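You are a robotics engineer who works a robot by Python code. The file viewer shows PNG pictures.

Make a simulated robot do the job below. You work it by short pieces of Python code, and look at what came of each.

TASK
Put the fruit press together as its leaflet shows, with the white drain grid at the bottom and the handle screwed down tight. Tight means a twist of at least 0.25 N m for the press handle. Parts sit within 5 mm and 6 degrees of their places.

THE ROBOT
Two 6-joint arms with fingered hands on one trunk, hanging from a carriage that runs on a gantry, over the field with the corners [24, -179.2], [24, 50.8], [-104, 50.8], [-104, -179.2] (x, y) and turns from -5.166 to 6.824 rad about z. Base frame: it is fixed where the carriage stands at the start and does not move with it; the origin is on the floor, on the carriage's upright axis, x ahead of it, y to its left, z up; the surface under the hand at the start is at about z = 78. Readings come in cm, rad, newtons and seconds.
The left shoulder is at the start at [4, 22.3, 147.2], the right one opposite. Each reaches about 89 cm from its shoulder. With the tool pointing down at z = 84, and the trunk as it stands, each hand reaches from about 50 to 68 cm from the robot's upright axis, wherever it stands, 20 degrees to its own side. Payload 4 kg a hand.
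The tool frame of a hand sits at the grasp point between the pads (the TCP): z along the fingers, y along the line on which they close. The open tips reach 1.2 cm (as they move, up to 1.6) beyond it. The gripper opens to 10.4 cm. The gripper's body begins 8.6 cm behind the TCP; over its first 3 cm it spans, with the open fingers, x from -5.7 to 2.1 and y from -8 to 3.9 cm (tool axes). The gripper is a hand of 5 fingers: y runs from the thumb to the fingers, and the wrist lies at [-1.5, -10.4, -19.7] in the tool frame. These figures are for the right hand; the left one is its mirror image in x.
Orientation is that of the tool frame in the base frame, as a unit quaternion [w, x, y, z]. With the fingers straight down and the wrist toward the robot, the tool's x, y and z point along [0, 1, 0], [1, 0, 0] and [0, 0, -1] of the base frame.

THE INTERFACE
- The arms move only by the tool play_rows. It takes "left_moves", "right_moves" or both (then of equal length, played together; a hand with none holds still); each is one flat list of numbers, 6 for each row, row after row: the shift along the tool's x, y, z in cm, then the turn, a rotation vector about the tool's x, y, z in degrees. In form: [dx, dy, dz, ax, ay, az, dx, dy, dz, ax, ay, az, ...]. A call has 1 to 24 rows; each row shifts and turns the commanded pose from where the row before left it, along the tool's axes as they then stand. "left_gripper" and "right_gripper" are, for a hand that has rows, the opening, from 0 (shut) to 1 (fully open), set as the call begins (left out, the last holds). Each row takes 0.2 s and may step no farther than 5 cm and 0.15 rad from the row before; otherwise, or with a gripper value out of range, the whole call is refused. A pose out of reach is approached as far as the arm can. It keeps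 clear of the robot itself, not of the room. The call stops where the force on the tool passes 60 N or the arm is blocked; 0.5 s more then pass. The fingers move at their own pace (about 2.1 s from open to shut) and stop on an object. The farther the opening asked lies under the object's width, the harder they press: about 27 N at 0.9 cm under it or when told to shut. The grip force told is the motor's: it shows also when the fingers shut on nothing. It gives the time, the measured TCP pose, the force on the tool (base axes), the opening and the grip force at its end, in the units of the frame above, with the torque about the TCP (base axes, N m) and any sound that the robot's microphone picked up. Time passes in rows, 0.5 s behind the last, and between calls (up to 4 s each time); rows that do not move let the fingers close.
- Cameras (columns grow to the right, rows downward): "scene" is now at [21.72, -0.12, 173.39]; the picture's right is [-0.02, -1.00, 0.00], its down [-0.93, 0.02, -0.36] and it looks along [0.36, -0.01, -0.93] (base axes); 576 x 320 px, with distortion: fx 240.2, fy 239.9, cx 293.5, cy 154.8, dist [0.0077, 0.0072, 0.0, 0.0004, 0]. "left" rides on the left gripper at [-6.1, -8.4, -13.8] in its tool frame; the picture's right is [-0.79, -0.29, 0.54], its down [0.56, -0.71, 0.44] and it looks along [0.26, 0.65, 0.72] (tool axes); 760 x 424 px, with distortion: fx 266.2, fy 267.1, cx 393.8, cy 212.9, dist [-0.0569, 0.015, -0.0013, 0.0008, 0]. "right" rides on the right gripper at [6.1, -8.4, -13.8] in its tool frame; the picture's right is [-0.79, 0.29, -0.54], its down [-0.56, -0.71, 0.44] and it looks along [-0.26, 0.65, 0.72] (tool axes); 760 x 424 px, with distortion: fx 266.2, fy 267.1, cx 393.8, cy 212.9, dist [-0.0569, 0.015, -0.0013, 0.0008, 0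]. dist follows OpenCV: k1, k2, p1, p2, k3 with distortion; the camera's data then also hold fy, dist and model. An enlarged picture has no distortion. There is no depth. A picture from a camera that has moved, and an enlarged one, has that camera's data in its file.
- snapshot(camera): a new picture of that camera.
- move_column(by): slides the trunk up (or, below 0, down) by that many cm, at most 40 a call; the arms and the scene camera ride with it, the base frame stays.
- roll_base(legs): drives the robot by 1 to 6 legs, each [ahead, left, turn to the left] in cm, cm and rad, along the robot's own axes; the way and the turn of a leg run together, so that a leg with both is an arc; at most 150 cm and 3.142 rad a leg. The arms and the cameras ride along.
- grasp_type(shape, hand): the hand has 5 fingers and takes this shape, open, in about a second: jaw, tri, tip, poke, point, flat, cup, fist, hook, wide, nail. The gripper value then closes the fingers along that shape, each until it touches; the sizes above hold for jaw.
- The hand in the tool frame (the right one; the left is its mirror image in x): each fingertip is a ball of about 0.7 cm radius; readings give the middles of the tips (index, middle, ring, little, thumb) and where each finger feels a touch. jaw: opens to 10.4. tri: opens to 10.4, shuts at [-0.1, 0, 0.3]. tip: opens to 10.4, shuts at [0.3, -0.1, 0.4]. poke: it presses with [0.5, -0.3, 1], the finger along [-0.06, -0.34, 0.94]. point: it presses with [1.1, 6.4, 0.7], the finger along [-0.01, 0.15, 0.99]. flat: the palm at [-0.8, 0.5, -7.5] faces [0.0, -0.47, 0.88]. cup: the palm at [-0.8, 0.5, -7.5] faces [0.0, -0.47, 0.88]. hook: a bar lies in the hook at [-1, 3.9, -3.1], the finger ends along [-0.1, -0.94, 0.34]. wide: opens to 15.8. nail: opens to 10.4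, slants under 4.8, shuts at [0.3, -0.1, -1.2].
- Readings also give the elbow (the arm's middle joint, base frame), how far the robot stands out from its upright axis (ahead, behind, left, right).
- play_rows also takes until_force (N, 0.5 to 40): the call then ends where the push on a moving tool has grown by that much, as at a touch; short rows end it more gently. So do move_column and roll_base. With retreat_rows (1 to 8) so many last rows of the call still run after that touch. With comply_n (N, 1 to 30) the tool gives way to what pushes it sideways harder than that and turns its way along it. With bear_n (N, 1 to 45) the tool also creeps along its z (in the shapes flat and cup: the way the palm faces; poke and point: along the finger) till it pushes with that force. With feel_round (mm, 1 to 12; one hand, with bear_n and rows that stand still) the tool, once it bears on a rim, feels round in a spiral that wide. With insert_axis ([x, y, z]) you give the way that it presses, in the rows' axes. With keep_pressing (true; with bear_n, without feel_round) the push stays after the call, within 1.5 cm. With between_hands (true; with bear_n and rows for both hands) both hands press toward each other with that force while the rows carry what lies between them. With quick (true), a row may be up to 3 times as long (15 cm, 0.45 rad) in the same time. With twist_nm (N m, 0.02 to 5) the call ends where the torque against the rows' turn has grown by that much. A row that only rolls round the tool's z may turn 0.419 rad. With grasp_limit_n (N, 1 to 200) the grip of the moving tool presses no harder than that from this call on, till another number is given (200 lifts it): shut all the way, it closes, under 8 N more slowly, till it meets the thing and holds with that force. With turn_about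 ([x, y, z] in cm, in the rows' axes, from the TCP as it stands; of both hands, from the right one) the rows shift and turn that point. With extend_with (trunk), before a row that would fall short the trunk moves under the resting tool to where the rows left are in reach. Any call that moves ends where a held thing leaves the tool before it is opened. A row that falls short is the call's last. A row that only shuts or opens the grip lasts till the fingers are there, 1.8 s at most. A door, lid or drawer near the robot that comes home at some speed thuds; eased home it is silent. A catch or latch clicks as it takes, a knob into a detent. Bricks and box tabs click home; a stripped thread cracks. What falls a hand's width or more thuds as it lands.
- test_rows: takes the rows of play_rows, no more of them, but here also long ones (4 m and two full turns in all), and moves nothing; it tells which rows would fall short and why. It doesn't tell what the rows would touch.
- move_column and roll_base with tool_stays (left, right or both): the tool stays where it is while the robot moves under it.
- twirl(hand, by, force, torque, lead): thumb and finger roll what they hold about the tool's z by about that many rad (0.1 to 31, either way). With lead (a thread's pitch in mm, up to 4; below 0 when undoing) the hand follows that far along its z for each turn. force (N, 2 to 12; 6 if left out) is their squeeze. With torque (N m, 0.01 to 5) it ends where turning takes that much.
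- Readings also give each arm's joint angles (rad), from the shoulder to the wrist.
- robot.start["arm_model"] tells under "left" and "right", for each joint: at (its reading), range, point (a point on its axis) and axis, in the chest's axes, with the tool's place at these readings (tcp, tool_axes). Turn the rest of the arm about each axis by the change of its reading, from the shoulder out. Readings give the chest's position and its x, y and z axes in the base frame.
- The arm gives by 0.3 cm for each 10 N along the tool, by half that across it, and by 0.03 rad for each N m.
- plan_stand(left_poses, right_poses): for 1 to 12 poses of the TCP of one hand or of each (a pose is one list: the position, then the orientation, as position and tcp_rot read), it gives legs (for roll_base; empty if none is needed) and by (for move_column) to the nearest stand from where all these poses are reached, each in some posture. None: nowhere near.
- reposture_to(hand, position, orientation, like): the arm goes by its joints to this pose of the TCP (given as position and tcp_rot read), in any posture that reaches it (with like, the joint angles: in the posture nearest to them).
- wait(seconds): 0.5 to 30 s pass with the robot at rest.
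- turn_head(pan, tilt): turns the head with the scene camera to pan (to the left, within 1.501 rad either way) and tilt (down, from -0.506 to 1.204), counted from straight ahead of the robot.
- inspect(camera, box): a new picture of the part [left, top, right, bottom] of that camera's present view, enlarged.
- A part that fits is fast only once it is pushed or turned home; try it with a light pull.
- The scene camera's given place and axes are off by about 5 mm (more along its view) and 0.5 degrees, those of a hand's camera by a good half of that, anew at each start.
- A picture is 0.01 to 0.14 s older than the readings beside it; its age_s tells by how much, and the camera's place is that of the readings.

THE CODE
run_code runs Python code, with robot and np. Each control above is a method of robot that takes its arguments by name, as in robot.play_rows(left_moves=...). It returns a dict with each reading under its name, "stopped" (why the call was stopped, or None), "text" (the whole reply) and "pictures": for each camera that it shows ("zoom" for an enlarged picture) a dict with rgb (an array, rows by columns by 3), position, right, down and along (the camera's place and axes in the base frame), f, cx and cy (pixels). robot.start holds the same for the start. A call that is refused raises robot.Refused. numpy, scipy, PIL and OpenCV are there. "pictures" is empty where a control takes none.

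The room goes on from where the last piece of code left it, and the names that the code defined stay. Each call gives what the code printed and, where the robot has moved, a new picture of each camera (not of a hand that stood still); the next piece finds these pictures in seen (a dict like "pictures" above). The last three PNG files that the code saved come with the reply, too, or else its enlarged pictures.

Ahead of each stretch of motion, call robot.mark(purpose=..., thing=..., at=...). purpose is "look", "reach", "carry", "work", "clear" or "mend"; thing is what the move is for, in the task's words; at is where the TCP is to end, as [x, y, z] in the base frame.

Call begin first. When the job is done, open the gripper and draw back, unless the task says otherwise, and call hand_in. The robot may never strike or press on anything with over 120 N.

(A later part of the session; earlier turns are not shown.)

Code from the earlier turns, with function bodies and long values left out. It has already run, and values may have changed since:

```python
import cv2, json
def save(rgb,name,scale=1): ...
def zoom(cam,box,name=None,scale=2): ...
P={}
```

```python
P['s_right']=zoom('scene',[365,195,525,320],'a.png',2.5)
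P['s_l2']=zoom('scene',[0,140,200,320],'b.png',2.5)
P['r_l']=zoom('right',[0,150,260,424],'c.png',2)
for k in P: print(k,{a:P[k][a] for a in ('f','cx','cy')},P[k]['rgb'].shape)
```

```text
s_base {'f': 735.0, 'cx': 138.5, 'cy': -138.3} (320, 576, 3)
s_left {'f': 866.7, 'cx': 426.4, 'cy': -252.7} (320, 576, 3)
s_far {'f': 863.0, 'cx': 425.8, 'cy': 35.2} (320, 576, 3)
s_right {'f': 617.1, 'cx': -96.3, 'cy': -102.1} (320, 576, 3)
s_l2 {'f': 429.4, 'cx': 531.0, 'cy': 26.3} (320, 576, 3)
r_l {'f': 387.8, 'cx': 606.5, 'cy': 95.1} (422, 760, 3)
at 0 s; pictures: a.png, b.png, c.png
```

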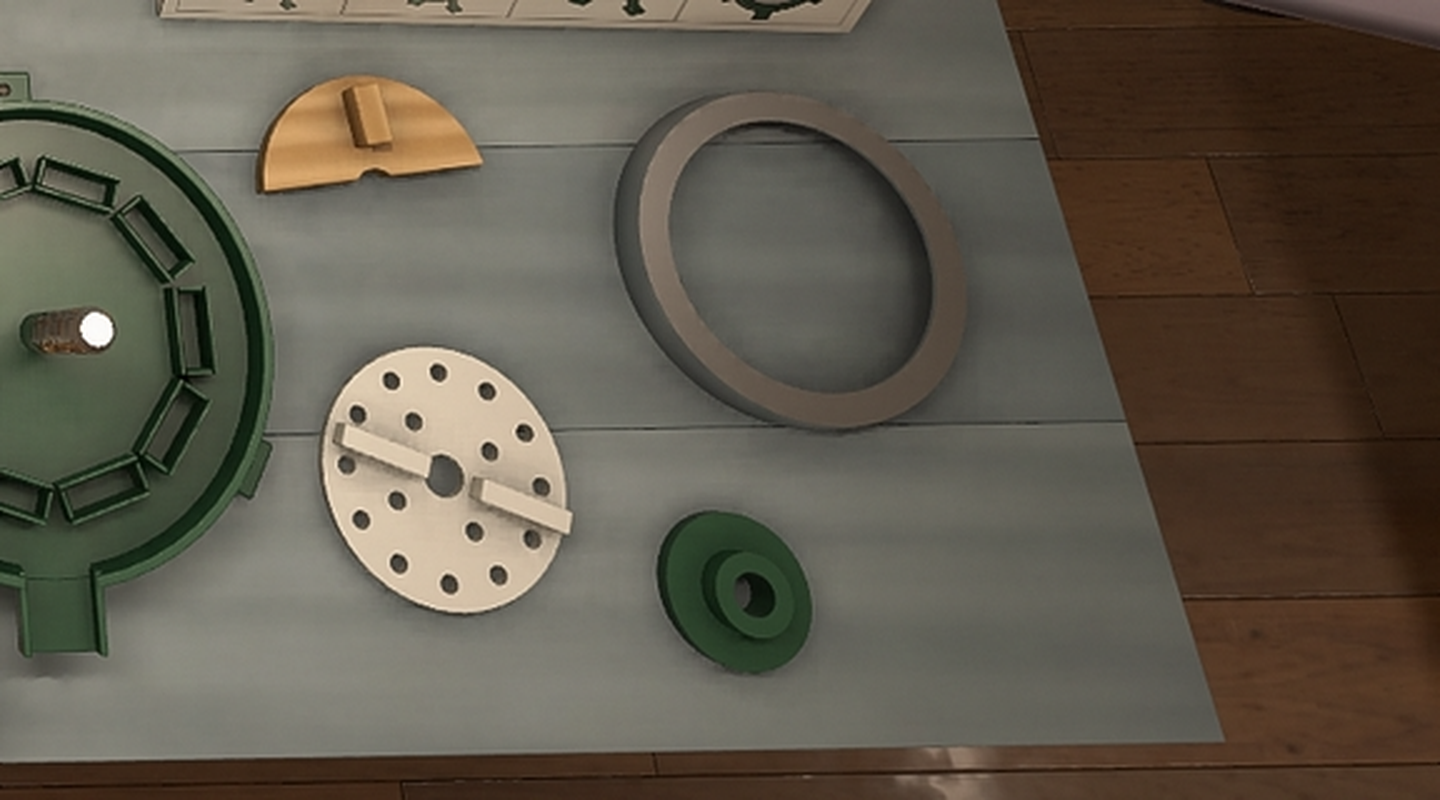

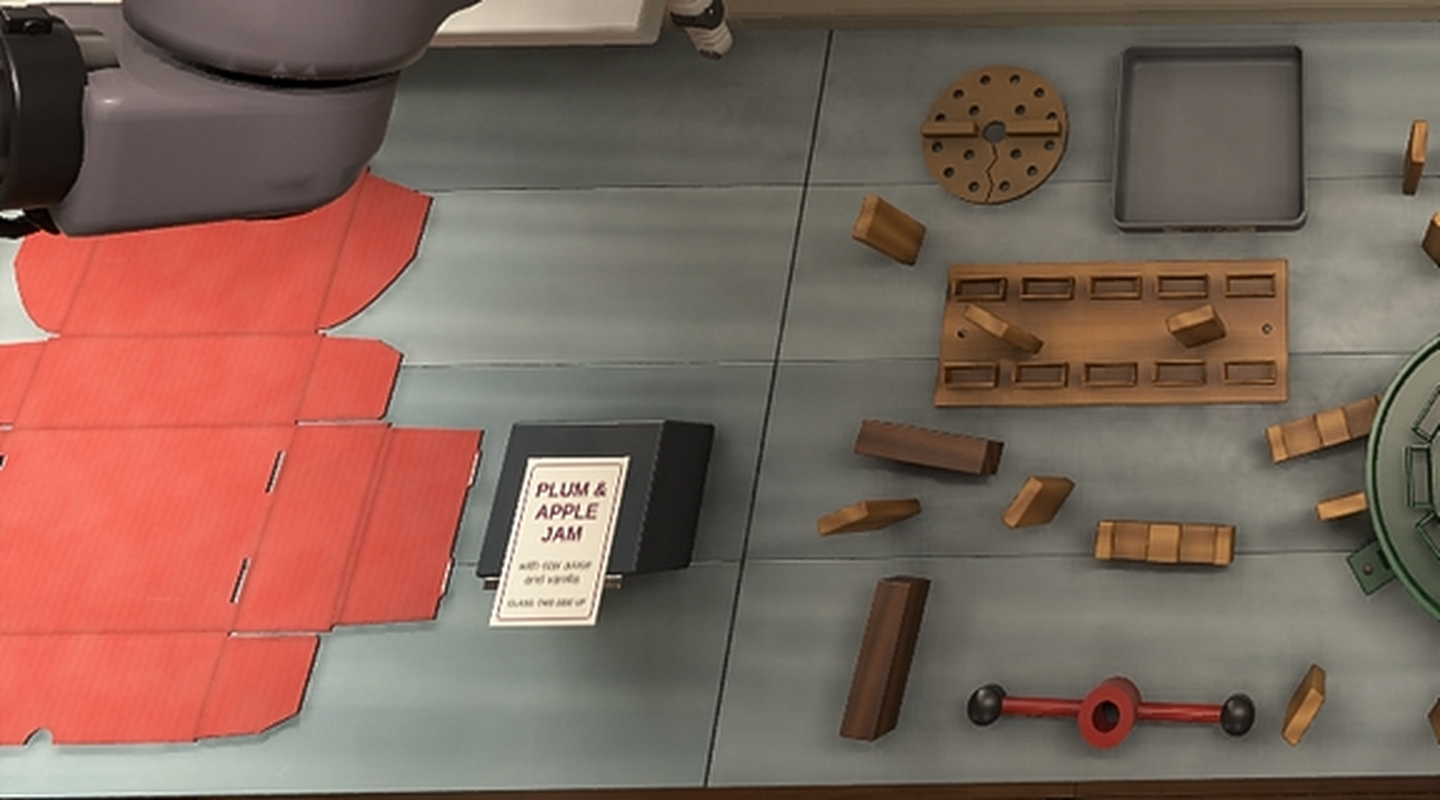

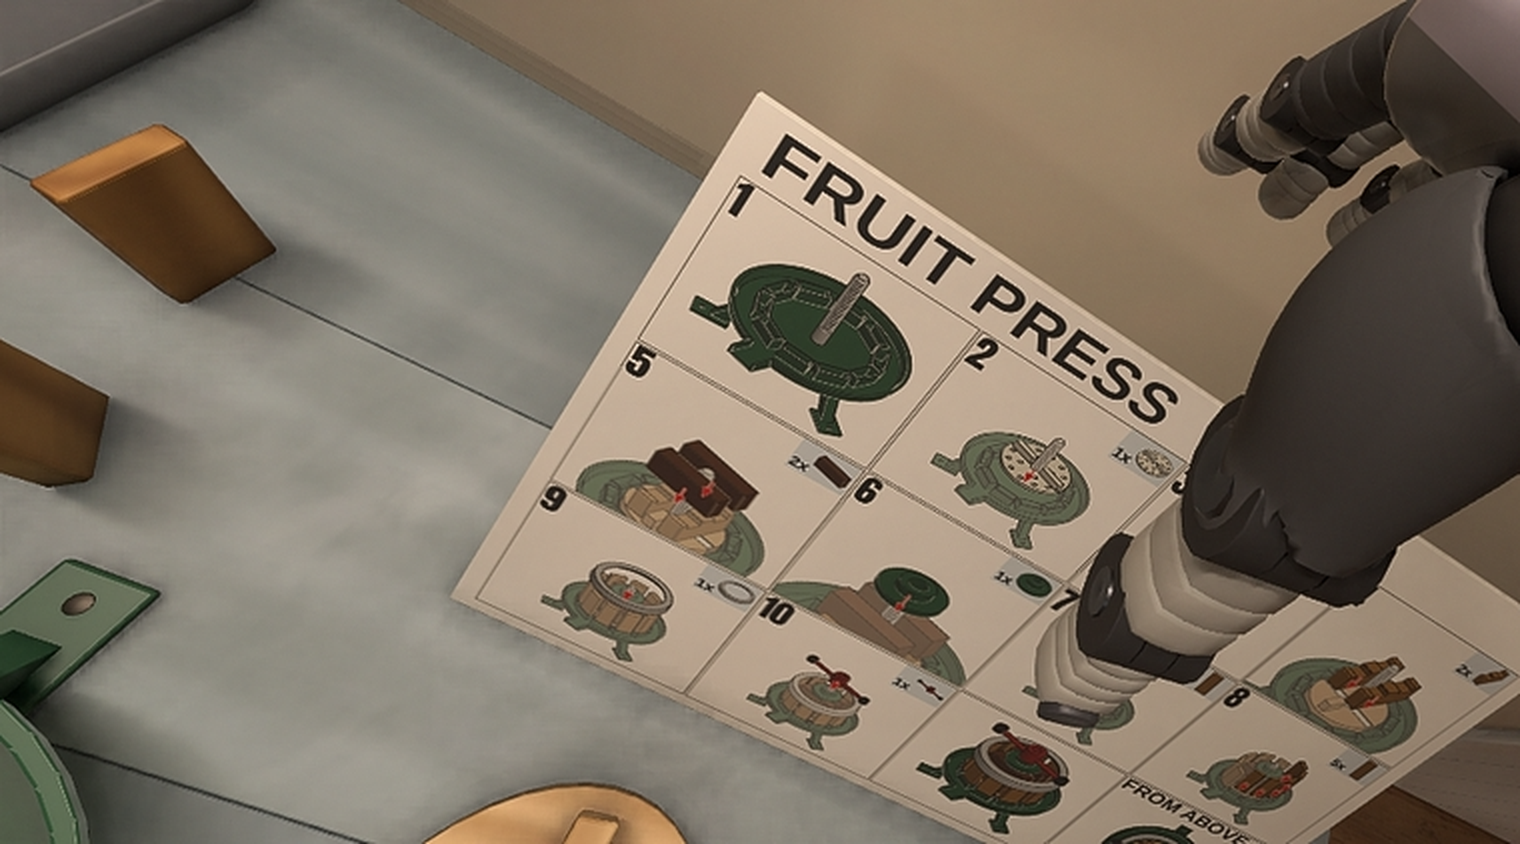

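```python
import pickle, os
from scipy.spatial.transform import Rotation as Rot
def proj(p,X):
    X=np.asarray(X,float); d=X-p['position']
    x=d@p['right']; y=d@p['down']; z=d@p['along']
    x=x/z; y=y/z
    if 'dist' in p and p.get('dist') is not None:
        k1,k2,p1,p2,k3=p['dist']; r2=x*x+y*y; rad=1+k1*r2+k2*r2*r2+k3*r2**3
        x,y=x*rad+2*p1*x*y+p2*(r2+2*x*x), y*rad+p1*(r2+2*y*y)+2*p2*x*y
    return np.stack([p['cx']+p['f']*x,p['cy']+p.get('fy',p['f'])*y],-1)
def ray(p,uv):
    uv=np.asarray(uv,float)
    if 'dist' in p and p.get('dist') is not None:
        K=np.array([[p['f'],0,p['cx']],[0,p.get('fy',p['f']),p['cy']],[0,0,1]])
        xy=cv2.undistortPoints(uv.reshape(-1,1,2),K,np.array(p['dist'],float)).reshape(uv.shape)
    else:
        xy=np.stack([(uv[...,0]-p['cx'])/p['f'],(uv[...,1]-p['cy'])/p['f']],-1)
    d=p['along']+xy[...,0:1]*p['right']+xy[...,1:2]*p['down']
    return d/np.linalg.norm(d,axis=-1,keepdims=True)
def onz(p,uv,z):
    d=ray(p,uv); t=(z-p['position'][2])/d[...,2:3]
    return p['position']+t*d
def tri(obs):
    A=np.zeros((3,3));b=np.zeros(3);L=[]
    for p,uv in obs:
        d=ray(p,uv);M=np.eye(3)-np.outer(d,d);A+=M;b+=M@p['position'];L.append((M,p['position']))
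    X=np.linalg.solve(A,b)
    return X,[round(float(np.linalg.norm(M@(X-o))),2) for M,o in L]
def tiles(cam,box,w=96,h=53.3,ov=0.85):
    out=[]
    nx=max(1,int(np.ceil((box[2]-box[0]-w)/(w*ov)))+1); ny=max(1,int(np.ceil((box[3]-box[1]-h)/(h*ov)))+1)
    for y in np.linspace(box[1],box[3]-h,ny):
        for x in np.linspace(box[0],box[2]-w,nx):
            out.append(zoom(cam,[x,y,x+w,y+h]))
    return out
def mosaic(ts):
    # merge tiles of one camera pose into one pinhole picture
    f=max(t['f'] for t in ts)
    xs=[];ys=[]
    for t in ts:
        H,W=t['rgb'].shape[:2]
        xs+=[(0-t['cx'])/t['f'],(W-t['cx'])/t['f']]; ys+=[(0-t['cy'])/t['f'],(H-t['cy'])/t['f']]
    cx=-min(xs)*f; cy=-min(ys)*f; W=int((max(xs)-min(xs))*f); H=int((max(ys)-min(ys))*f)
    acc=np.zeros((H,W,3),np.float32); ws=np.zeros((H,W),np.float32)
    for t in ts:
        s=f/t['f']; M=np.array([[s,0,cx-s*t['cx']],[0,s,cy-s*t['cy']]])
        h,w=t['rgb'].shape[:2]
        yy,xx=np.mgrid[:h,:w]; wt=(np.minimum(np.minimum(xx,w-1-xx),np.minimum(yy,h-1-yy))).astype(np.float32)**2
        wt=cv2.warpAffine(wt,M,(W,H)); im=cv2.warpAffine(t['rgb'].astype(np.float32),M,(W,H),flags=cv2.INTER_CUBIC)
        acc+=im*wt[...,None]; ws+=wt
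    p={k:ts[0][k] for k in ('position','right','down','along')}
    p.update(f=f,cx=cx,cy=cy,rgb=np.clip(acc/np.maximum(ws,1e-6)[...,None],0,255).astype(np.uint8))
    return p
T0=tiles('scene',[170,128,525,320])
M0=mosaic(T0)
print(len(T0),M0['rgb'].shape,M0['f'])
save(M0['rgb'],'a.png')
TR0=tiles('right',[0,170,520,424],w=190,h=106); MR0=mosaic(TR0)
TL0=tiles('left',[440,190,760,424],w=190,h=106); ML0=mosaic(TL0)
save(MR0['rgb'],'b.png',0.6); save(ML0['rgb'],'c.png',0.7)
pickle.dump((M0,MR0,ML0),open('m0.pkl','wb'))
```

```text
25 (1155, 2127, 3) 1448.7
at 0 s; pictures: b.png, c.png
```

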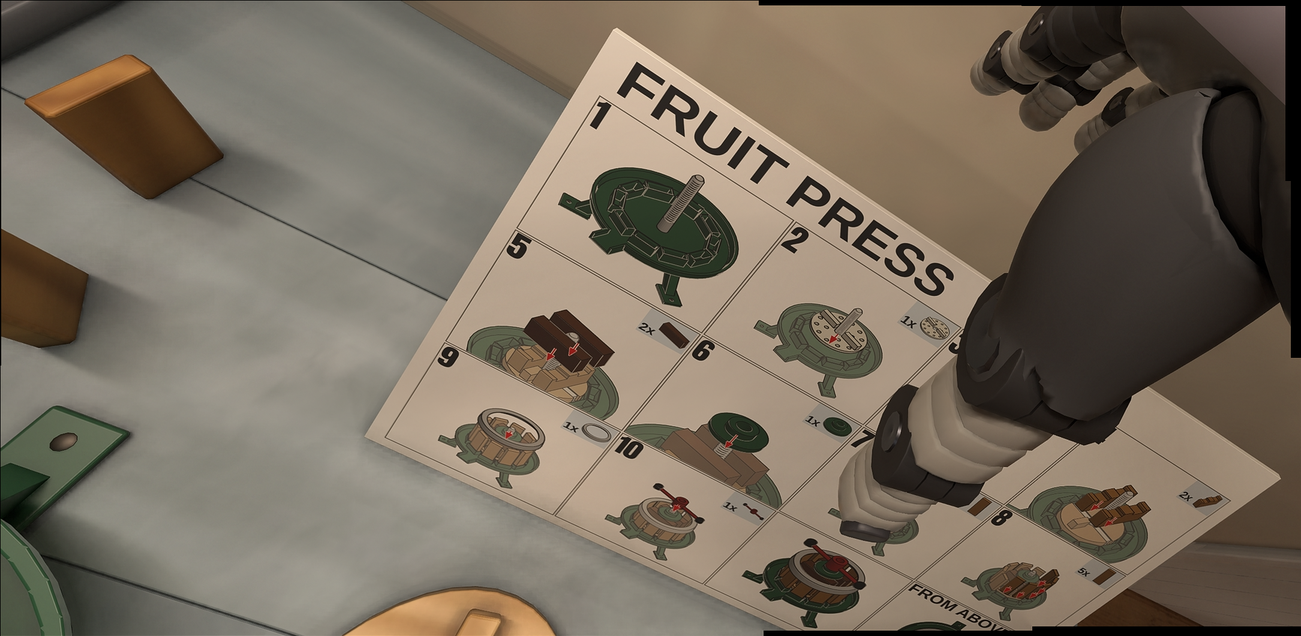

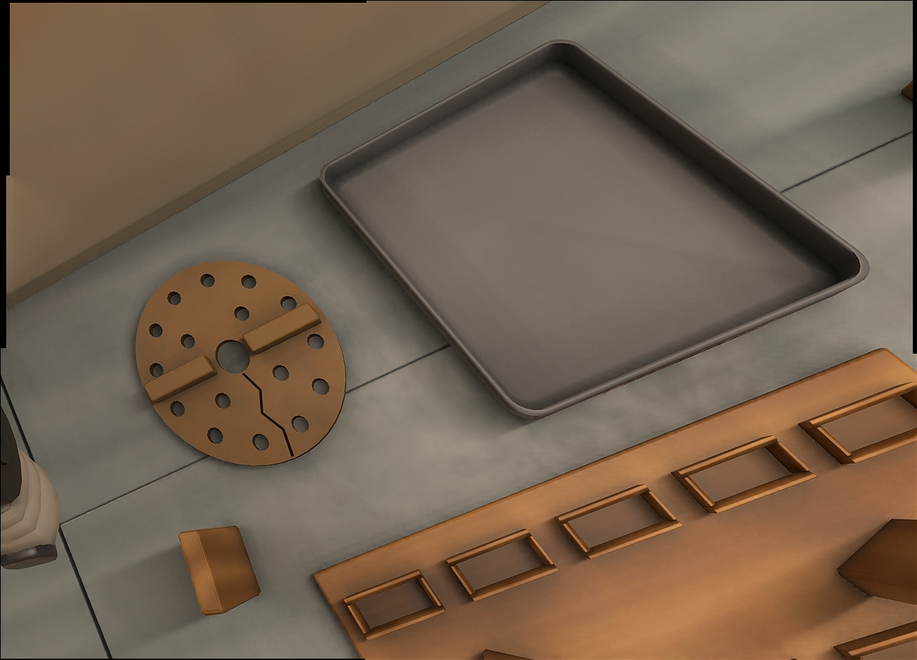

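View /workdir/runs/start0/a.png

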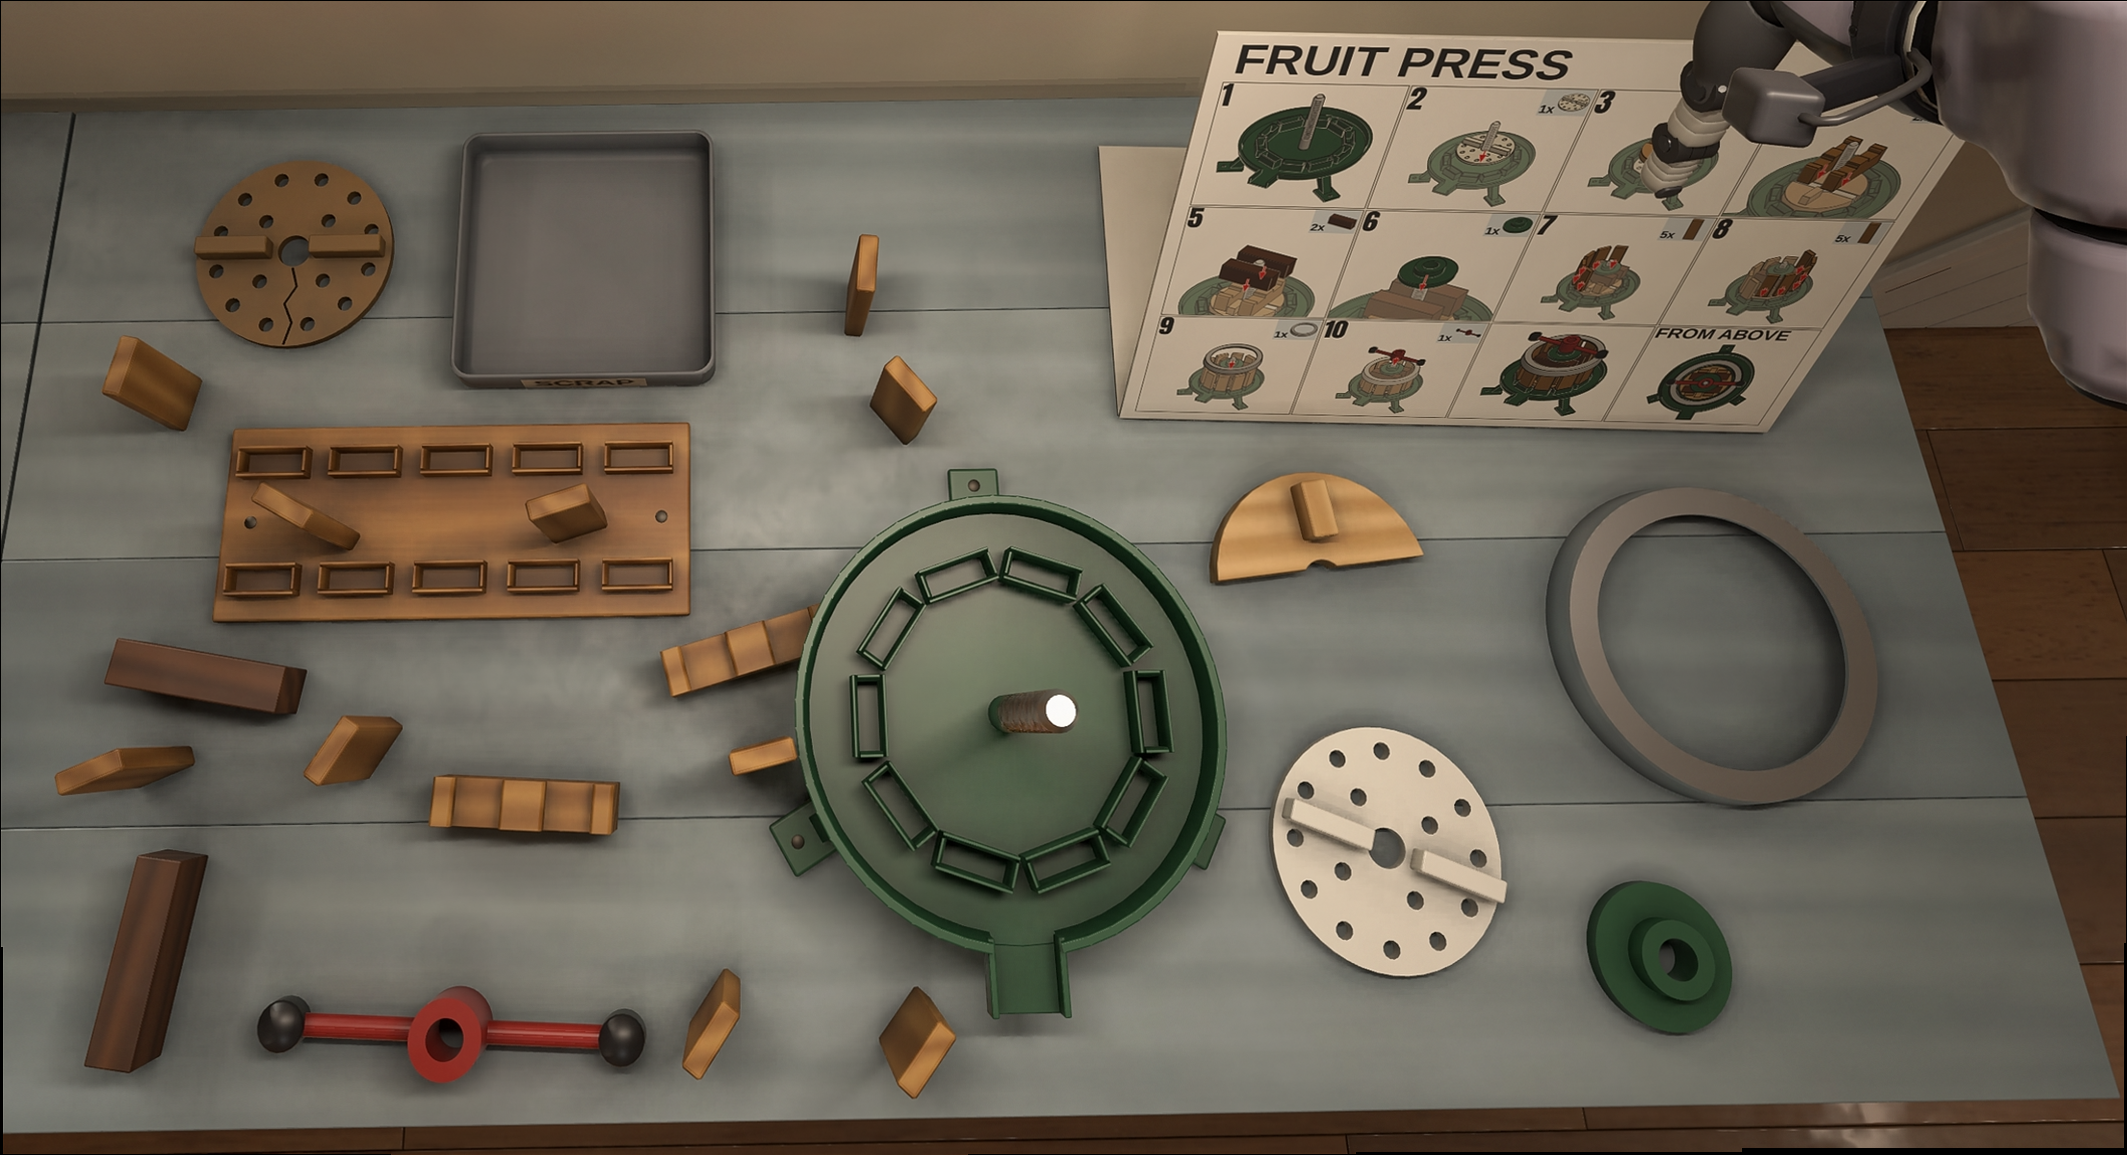

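```python
np.set_printoptions(precision=2,suppress=True,linewidth=150)
pts={'grid':(1386,848,78.4),'half notch':(1320,568,79),'ring':(1722,642,81),'washer':(1678,960,80),'rod base':(1010,712,85),'rod top':(1060,711,97),
'handle':(444,1040,82),'blockA':(197,677,81),'blockB':(130,963,81),'nb1':(523,806,81),'nb2':(750,650,81),'table near':(1000,1117,78),'table far':(800,101,78),'corner':(2120,1097,78),
'leaf l':(1120,417,78),'leaf r':(1766,432,78),'st far':(855,333,78),'st leftfar':(190,410,78),'spout':(1030,1015,85),'grid l':(1273,830,78.5),'grid r':(1502,870,78.5),'grid t':(1375,727,78.5),'grid b':(1405,976,78.5),'scrap':(585,255,78)}
for k,(u,v,z) in pts.items(): print(k,onz(M0,(u,v),z))
```

```text
grid [ 14.11 -38.12  78.4 ]
half notch [ 30.18 -36.63  79.  ]
ring [ 25.17 -59.5   81.  ]
washer [  8.13 -53.06  80.  ]
rod base [ 22.09 -15.32  85.  ]
rod top [ 22.04 -15.72  97.  ]
handle [ 5.99 16.63 82.  ]
blockA [25.1  32.69 81.  ]
blockB [ 9.95 34.7  81.  ]
nb1 [17.59 12.85 81.  ]
nb2 [25.94 -0.59 81.  ]
table near [  0.88 -14.1   78.  ]
table far [63.4  -5.03 78.  ]
corner [  0.52 -77.41  78.  ]
leaf l [ 40.18 -25.39  78.  ]
leaf r [ 38.3  -67.82  78.  ]
st far [46.23 -8.15 78.  ]
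st leftfar [41.93 36.15 78.  ]
spout [  7.01 -15.06  85.  ]
grid l [ 15.23 -31.53  78.5 ]
grid r [ 12.81 -44.72  78.5 ]
grid t [ 20.8  -38.63  78.5 ]
grid b [  7.43 -37.97  78.5 ]
scrap [52.13 10.19 78.  ]
at 0 s; pictures: none, as the robot has not moved
```

```python
AM=robot.start['arm_model']
from scipy.optimize import least_squares
def rotm(ax,a):
    ax=np.asarray(ax,float); n=np.linalg.norm(ax)
    if n<1e-9: return np.eye(3)
    x,y,z=ax/n; c,s=np.cos(a),np.sin(a);C=1-c
    return np.array([[c+x*x*C,x*y*C-z*s,x*z*C+y*s],[y*x*C+z*s,c+y*y*C,y*z*C-x*s],[z*x*C-y*s,z*y*C+x*s,c+z*z*C]])
JI=[0,1,3,4,5,6]
def fk(h,q,full=False):
    m=AM[h];R=np.eye(3);t=np.zeros(3);ps=[];axs=[]
    for i in JI:
        p=np.array(m['point'][i]);a=np.array(m['axis'][i]); a=a/np.linalg.norm(a)
        ps.append(R@p+t);axs.append(R@a)
        Ri=rotm(a,q[i]-m['at'][i]); t=R@(p-Ri@p)+t; R=R@Ri
    P_=R@np.array(m['tcp'])+t; Rt=R@np.array(m['tool_axes']).T
    return (P_,Rt,np.array(ps),np.array(axs)) if full else (P_,Rt)
def ik(h,p,R,q0=None,it=60):
    m=AM[h]; q=np.array(m['at'] if q0 is None else q0,float); lo=np.array(m['range'])[:,0];hi=np.array(m['range'])[:,1]
    for _ in range(it):
        P_,Rt,ps,axs=fk(h,q,True)
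        e=np.r_[p-P_,25*Rot.from_matrix(R@Rt.T).as_rotvec()]
        if np.linalg.norm(e)<0.01: break
        J=np.vstack([np.cross(axs,P_-ps).T,25*axs.T])
        dq=np.linalg.solve(J.T@J+1.0*np.eye(6),J.T@e); n=np.abs(dq).max()
        if n>0.3:dq*=0.3/n
        q[JI]+=dq; q=np.clip(q,lo,hi)
    marg=np.minimum(q-lo,hi-q)[JI].min()
    return q,np.linalg.norm(e),marg
def Rdown(yaw_deg):
    # yaw = direction of tool y (thumb->fingers) in base frame
    a=np.radians(yaw_deg); y=np.array([np.cos(a),np.sin(a),0]); z=np.array([0,0,-1.]); return np.stack([np.cross(y,z),y,z],1)
print(Rdown(0))
for dz in (-65,-55,-45,-35):
    print('dz',dz)
    for y in (10,-5,-20,-35):
        s=''
        for x in (35,42,50,57,65):
            ok=[];
            for sg in (1,-1):
                q=None
                for yaw in range(0,sg*190,sg*15):
                    q,e,mg=ik('right',np.array([x,y,dz]),Rdown(yaw),q,it=25)
                    if e<0.1 and mg>0.03: ok.append(yaw)
            s+=f' x{x}:'+(f'[{min(ok):4d},{max(ok):4d}]{"*" if (max(ok)-min(ok))/15+1>len(set(ok)) else " "}' if ok else '    none    ')
        print(' y',y,s)
```

```text
[[-0.  1.  0.]
 [ 1.  0.  0.]
 [ 0.  0. -1.]]
dz -65
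 y 10  x35:    none     x42:    none     x50:    none     x57:    none     x65:    none    
 y -5  x35:    none     x42:    none     x50:    none     x57:    none     x65:    none    
 y -20  x35:    none     x42:    none     x50:    none     x57:    none     x65:    none    
 y -35  x35:    none     x42:    none     x50:    none     x57:    none     x65:    none    
dz -55
 y 10  x35:    none     x42:    none     x50:    none     x57:    none     x65:    none    
 y -5  x35:    none     x42:    none     x50:    none     x57:    none     x65:    none    
 y -20  x35:    none     x42:    none     x50:    none     x57:    none     x65:    none    
 y -35  x35:    none     x42:    none     x50:    none     x57:    none     x65:    none    
dz -45
 y 10  x35:    none     x42:    none     x50:    none     x57:    none     x65:    none    
 y -5  x35:    none     x42:    none     x50:    none     x57:    none     x65:    none    
 y -20  x35:    none     x42:    none     x50:    none     x57:    none     x65:    none    
 y -35  x35:    none     x42:    none     x50:    none     x57:    none     x65:    none    
dz -35
 y 10  x35:    none     x42:    none     x50:    none     x57:    none     x65:    none    
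 y -5  x35:    none     x42:    none     x50:    none     x57:    none     x65:    none    
 y -20  x35:[  15,  45]  x42:    none     x50:    none     x57:    none     x65:    none    
 y -35  x35:[ -75, 105]* x42:[ -45,  45]  x50:[ -30,   0]  x57:[   0,   0]  x65:    none
at 0 s; pictures: none, as the robot has not moved
```

```python
for h in ('right',):
    q=np.zeros(7); print(fk(h,q,True))
rng=np.random.default_rng(0)
def ikall(h,p,R,n=24):
    m=AM[h]; lo=np.array(m['range'])[:,0];hi=np.array(m['range'])[:,1]; sols=[]
    for i in range(n):
        q,e,mg=ik(h,p,R,rng.uniform(lo,hi),it=50)
        if e<0.15 and not any(np.abs(q-s).max()<0.1 for s,_ in sols): sols.append((q,mg))
    return sols
for p in ([55,-20,-63],[50,-20,-50],[50,-20,-40],[45,-20,-30],[45,-20,-20]):
    print(p)
    for s,mg in ikall('right',np.array(p,float),Rdown(0)): print('  ',s,round(mg,2),fk('right',s,True)[2][2])
```

```text
(array([  0.49, -27.05, -87.33]), array([[ 0. ,  0.8, -0.6],
       [ 1. , -0. ,  0. ],
       [-0. , -0.6, -0.8]]), array([[  4.  , -15.23,   0.  ],
       [  4.  , -22.3 ,   0.  ],
       [  7.03, -22.3 , -34.41],
       [  4.  , -22.3 , -44.29],
       [  4.01, -28.56, -65.29],
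       [  4.01, -28.55, -70.79]]), array([[ 0., -1.,  0.],
       [-1.,  0., -0.],
       [-0., -1.,  0.],
       [ 0., -0., -1.],
       [-0., -1.,  0.],
       [ 0., -0., -1.]]))
[55, -20, -63]
   [ 0.25 -0.13  0.    1.04 -0.2  -0.65  0.11] 0.27 [ 15.22 -17.71 -32.35]
[50, -20, -50]
   [ 0.05 -0.22  0.    1.72 -0.2  -1.13 -0.04] 0.18 [  8.87 -14.91 -33.39]
[50, -20, -40]
   [ 0.14 -0.28  0.    1.95 -0.24 -1.43 -0.1 ] 0.13 [ 11.73 -12.95 -32.34]
[45, -20, -30]
   [ 0.22 -0.4   0.    2.25 -0.37 -1.77 -0.25] 0.0 [ 13.86  -8.86 -30.25]
   [ 0.22  0.32  0.    2.26 -2.84  1.81 -2.93] 0.02 [ 14.11 -33.07 -31.22]
[45, -20, -20]
at 0 s; pictures: none, as the robot has not moved
```

```python
def yawrange(h,p,seed,y0=0,step=10):
    q0,e,mg=ik(h,p,Rdown(y0),seed,it=60)
    if e>0.15: return None
    out=[]
    for sg in (-1,1):
        q=q0;last=y0
        for yaw in range(y0+sg*step,y0+sg*200,sg*step):
            q2,e,mg=ik(h,p,Rdown(yaw),q,it=25)
            if e>0.15 or np.abs(q2-q).max()>0.7: break
            q=q2;last=yaw
        out.append(last)
    return out
low=np.array([0.2,0.1,0,1.5,0,-1.0,0.])
for dz in (-63,-55,-47,-40,-32):
    print('dz',dz)
    for y in (-10,-20,-30,-40,-50):
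        s=''
        for x in (35,42,49,56,63):
            r=None
            for y0 in (0,30,-30,60,-60,90):
                r=yawrange('right',np.array([x,y,dz],float),low,y0)
                if r: break
            s+=f' x{x}:{str(r):14s}'
        print(' y',y,s)
```

```text
dz -63
 y -10  x35:[20, 180]      x42:[10, 160]      x49:[-40, 110]     x56:[-50, 70]      x63:None          
 y -20  x35:[-160, 170]    x42:[-150, 180]    x49:[-110, 110]    x56:[-70, 70]      x63:[-20, 20]     
 y -30  x35:[-170, 170]    x42:[-160, 160]    x49:[-120, 90]     x56:[-80, 50]      x63:[-20, 10]     
 y -40  x35:[-170, 160]    x42:[-160, 100]    x49:[-120, 60]     x56:[-80, 30]      x63:None          
 y -50  x35:[-180, 90]     x42:[-140, 60]     x49:[-100, 30]     x56:[-60, -10]     x63:None          
dz -55
 y -10  x35:[40, 120]      x42:[30, 140]      x49:[10, 150]      x56:[-10, 100]     x63:[-50, 60]     
 y -20  x35:[-20, 110]     x42:[-50, 120]     x49:[-160, 180]    x56:[-100, 100]    x63:[-70, 60]     
 y -30  x35:[-130, 120]    x42:[-140, 120]    x49:[-170, 150]    x56:[-110, 90]     x63:[-70, 50]     
 y -40  x35:[-140, 120]    x42:[-150, 130]    x49:[-150, 100]    x56:[-110, 60]     x63:[-70, 30]     
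 y -50  x35:[-150, 130]    x42:[-180, 100]    x49:[-130, 60]     x56:[-100, 30]     x63:[-50, -10]    
dz -47
 y -10  x35:[60, 90]       x42:[50, 100]      x49:[30, 110]      x56:[10, 130]      x63:[-20, 90]     
 y -20  x35:[0, 100]       x42:[-10, 100]     x49:[-40, 110]     x56:[-140, 130]    x63:[-90, 80]     
 y -30  x35:[-120, 110]    x42:[-120, 100]    x49:[-120, 110]    x56:[-140, 110]    x63:[-100, 70]    
 y -40  x35:[-110, 120]    x42:[-120, 110]    x49:[-130, 110]    x56:[-140, 90]     x63:[-100, 50]    
 y -50  x35:[-120, 30]     x42:[-130, 110]    x49:[-160, 90]     x56:[-120, 50]     x63:[-80, 20]     
dz -40
 y -10  x35:None           x42:[60, 70]       x49:[40, 90]       x56:[20, 110]      x63:[0, 100]      
 y -20  x35:[10, 90]       x42:[0, 80]        x49:[-20, 90]      x56:[-110, 100]    x63:[-110, 100]   
 y -30  x35:[-100, 110]    x42:[-100, 100]    x49:[-110, 90]     x56:[-120, 100]    x63:[-110, 90]    
 y -40  x35:[-90, -10]     x42:[-100, 100]    x49:[-110, 90]     x56:[-160, 110]    x63:[-110, 70]    
 y -50  x35:[-90, -50]     x42:[-100, 20]     x49:[-120, 90]     x56:[-140, 70]     x63:[-100, 40]    
dz -32
 y -10  x35:None           x42:None           x49:[50, 60]       x56:[30, 80]       x63:[10, 110]     
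 y -20  x35:None           x42:[10, 70]       x49:[-10, 70]      x56:[-40, 80]      x63:[-120, 110]   
 y -30  x35:[-90, -30]     x42:[-90, 90]      x49:[-90, 80]      x56:[-100, 80]     x63:[-130, 100]   
 y -40  x35:[-60, -40]     x42:[-70, 0]       x49:[-90, 90]      x56:[-100, 80]     x63:[-120, 80]    
 y -50  x35:[90, 110]      x42:[50, 100]      x49:[-90, 80]      x56:[-130, 80]     x63:[-110, 50]
at 0 s; pictures: none, as the robot has not moved
```

```python
import time
S=dict(robot.start)
def upd(r):
    global S
    S={**S,**r}
    return r
def brief(r,h='right'):
    ks=['stopped',h+'_position',h+'_contact_force',h+'_torque',h+'_width',h+'_gripper_force']
    print('  '.join(f"{k.replace(h+'_','')}={r.get(k)}" for k in ks))
robot.mark(purpose="reach",thing="white drain grid",at=[16.6,-32.7,116.6])
r=upd(robot.roll_base(legs=[[-32,6,0]]))
print(r['text'])
```

```text
time_s: 2.2
left_position: [18.14, 36.65, 122.65]
left_tcp_rot: [0.0, 0.707, 0.707, 0.0]
left_contact_force: [0.0, 0.6, -0.5]
left_torque: [0.01, -0.02, 0.03]
left_width: 10.38
left_gripper_force: 0.1
left_shape: jaw
left_fingertips: [[-1.11, 5.78, 0.32], [0.98, 5.86, 0.47], [3.08, 5.91, 0.0], [5.46, 5.47, -1.73], [0.04, -5.82, 0.21]]
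left_joint angles: [-0.663, 2.344, 0.0, 2.244, 0.38, -0.52, 2.026]
left_elbow: [-10.16, 53.22, 164.21]
right_position: [17.59, -32.45, 116.68]
right_tcp_rot: [-0.001, 0.707, 0.707, -0.001]
right_contact_force: [0.1, 0.1, 0.2]
right_torque: [0.03, -0.04, -0.04]
right_width: 10.37
right_gripper_force: 0.0
right_shape: jaw
right_fingertips: [[1.09, 5.83, 0.26], [-1.04, 5.9, 0.38], [-3.06, 5.91, 0.02], [-5.46, 5.46, -1.8], [0.01, -5.84, 0.22]]
right_joint angles: [-0.763, 2.047, 0.0, 2.101, 0.318, -0.476, 1.768]
right_elbow: [-14.21, -46.82, 156.62]
trunk travel left (down, up): [-72.5, 7.5]
robot x, y, heading: [-31.28, 5.96, 0.002]
stands out: [57.0, 9.4, 55.0, 60.9]
chest position: [-31.12, 6.16, 147.2]
chest axes: [[1.0, 0.0, 0.0001], [0.0, 1.0, 0.0], [-0.0001, 0.0, 1.0]]
head pan, tilt: [-0.021, 1.201]
at 2 s; pictures: scene, right, left
```

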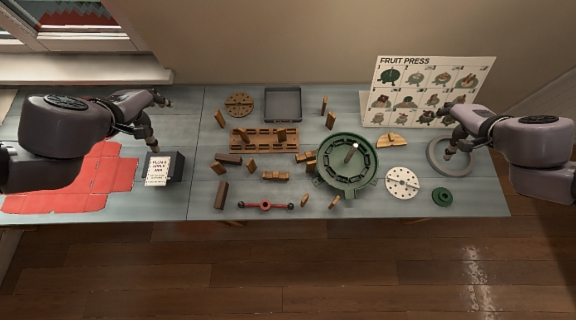

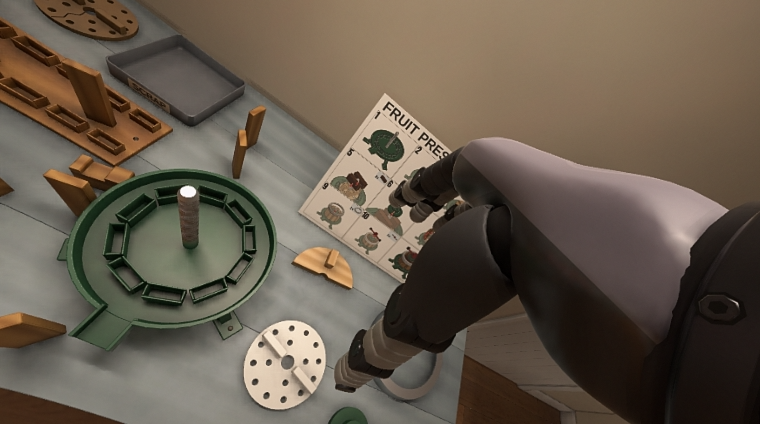

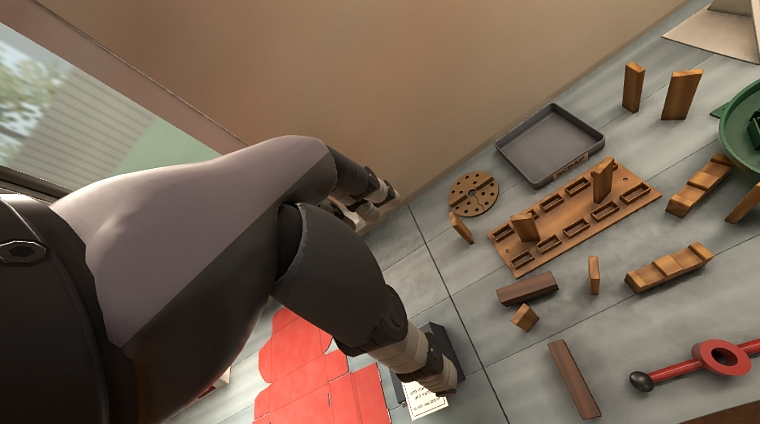

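```python
M1=mosaic(tiles('scene',[195,50,515,235]))
MR1=mosaic(tiles('right',[0,0,480,424],w=152,h=85))
ML1=mosaic(tiles('left',[420,0,760,424],w=152,h=85))
pickle.dump((M1,MR1,ML1),open('m1.pkl','wb'))
save(M1['rgb'],'M1.png');save(MR1['rgb'],'MR1.png');save(ML1['rgb'],'ML1.png')
print(M1['rgb'].shape,MR1['rgb'].shape,ML1['rgb'].shape)
p=zoom('scene',[420,60,500,104.4],'a.png',2.5)
```

```text
(1112, 1913, 3) (2208, 2511, 3) (2164, 1770, 3)
at 2 s; pictures: M1.png, a.png
```

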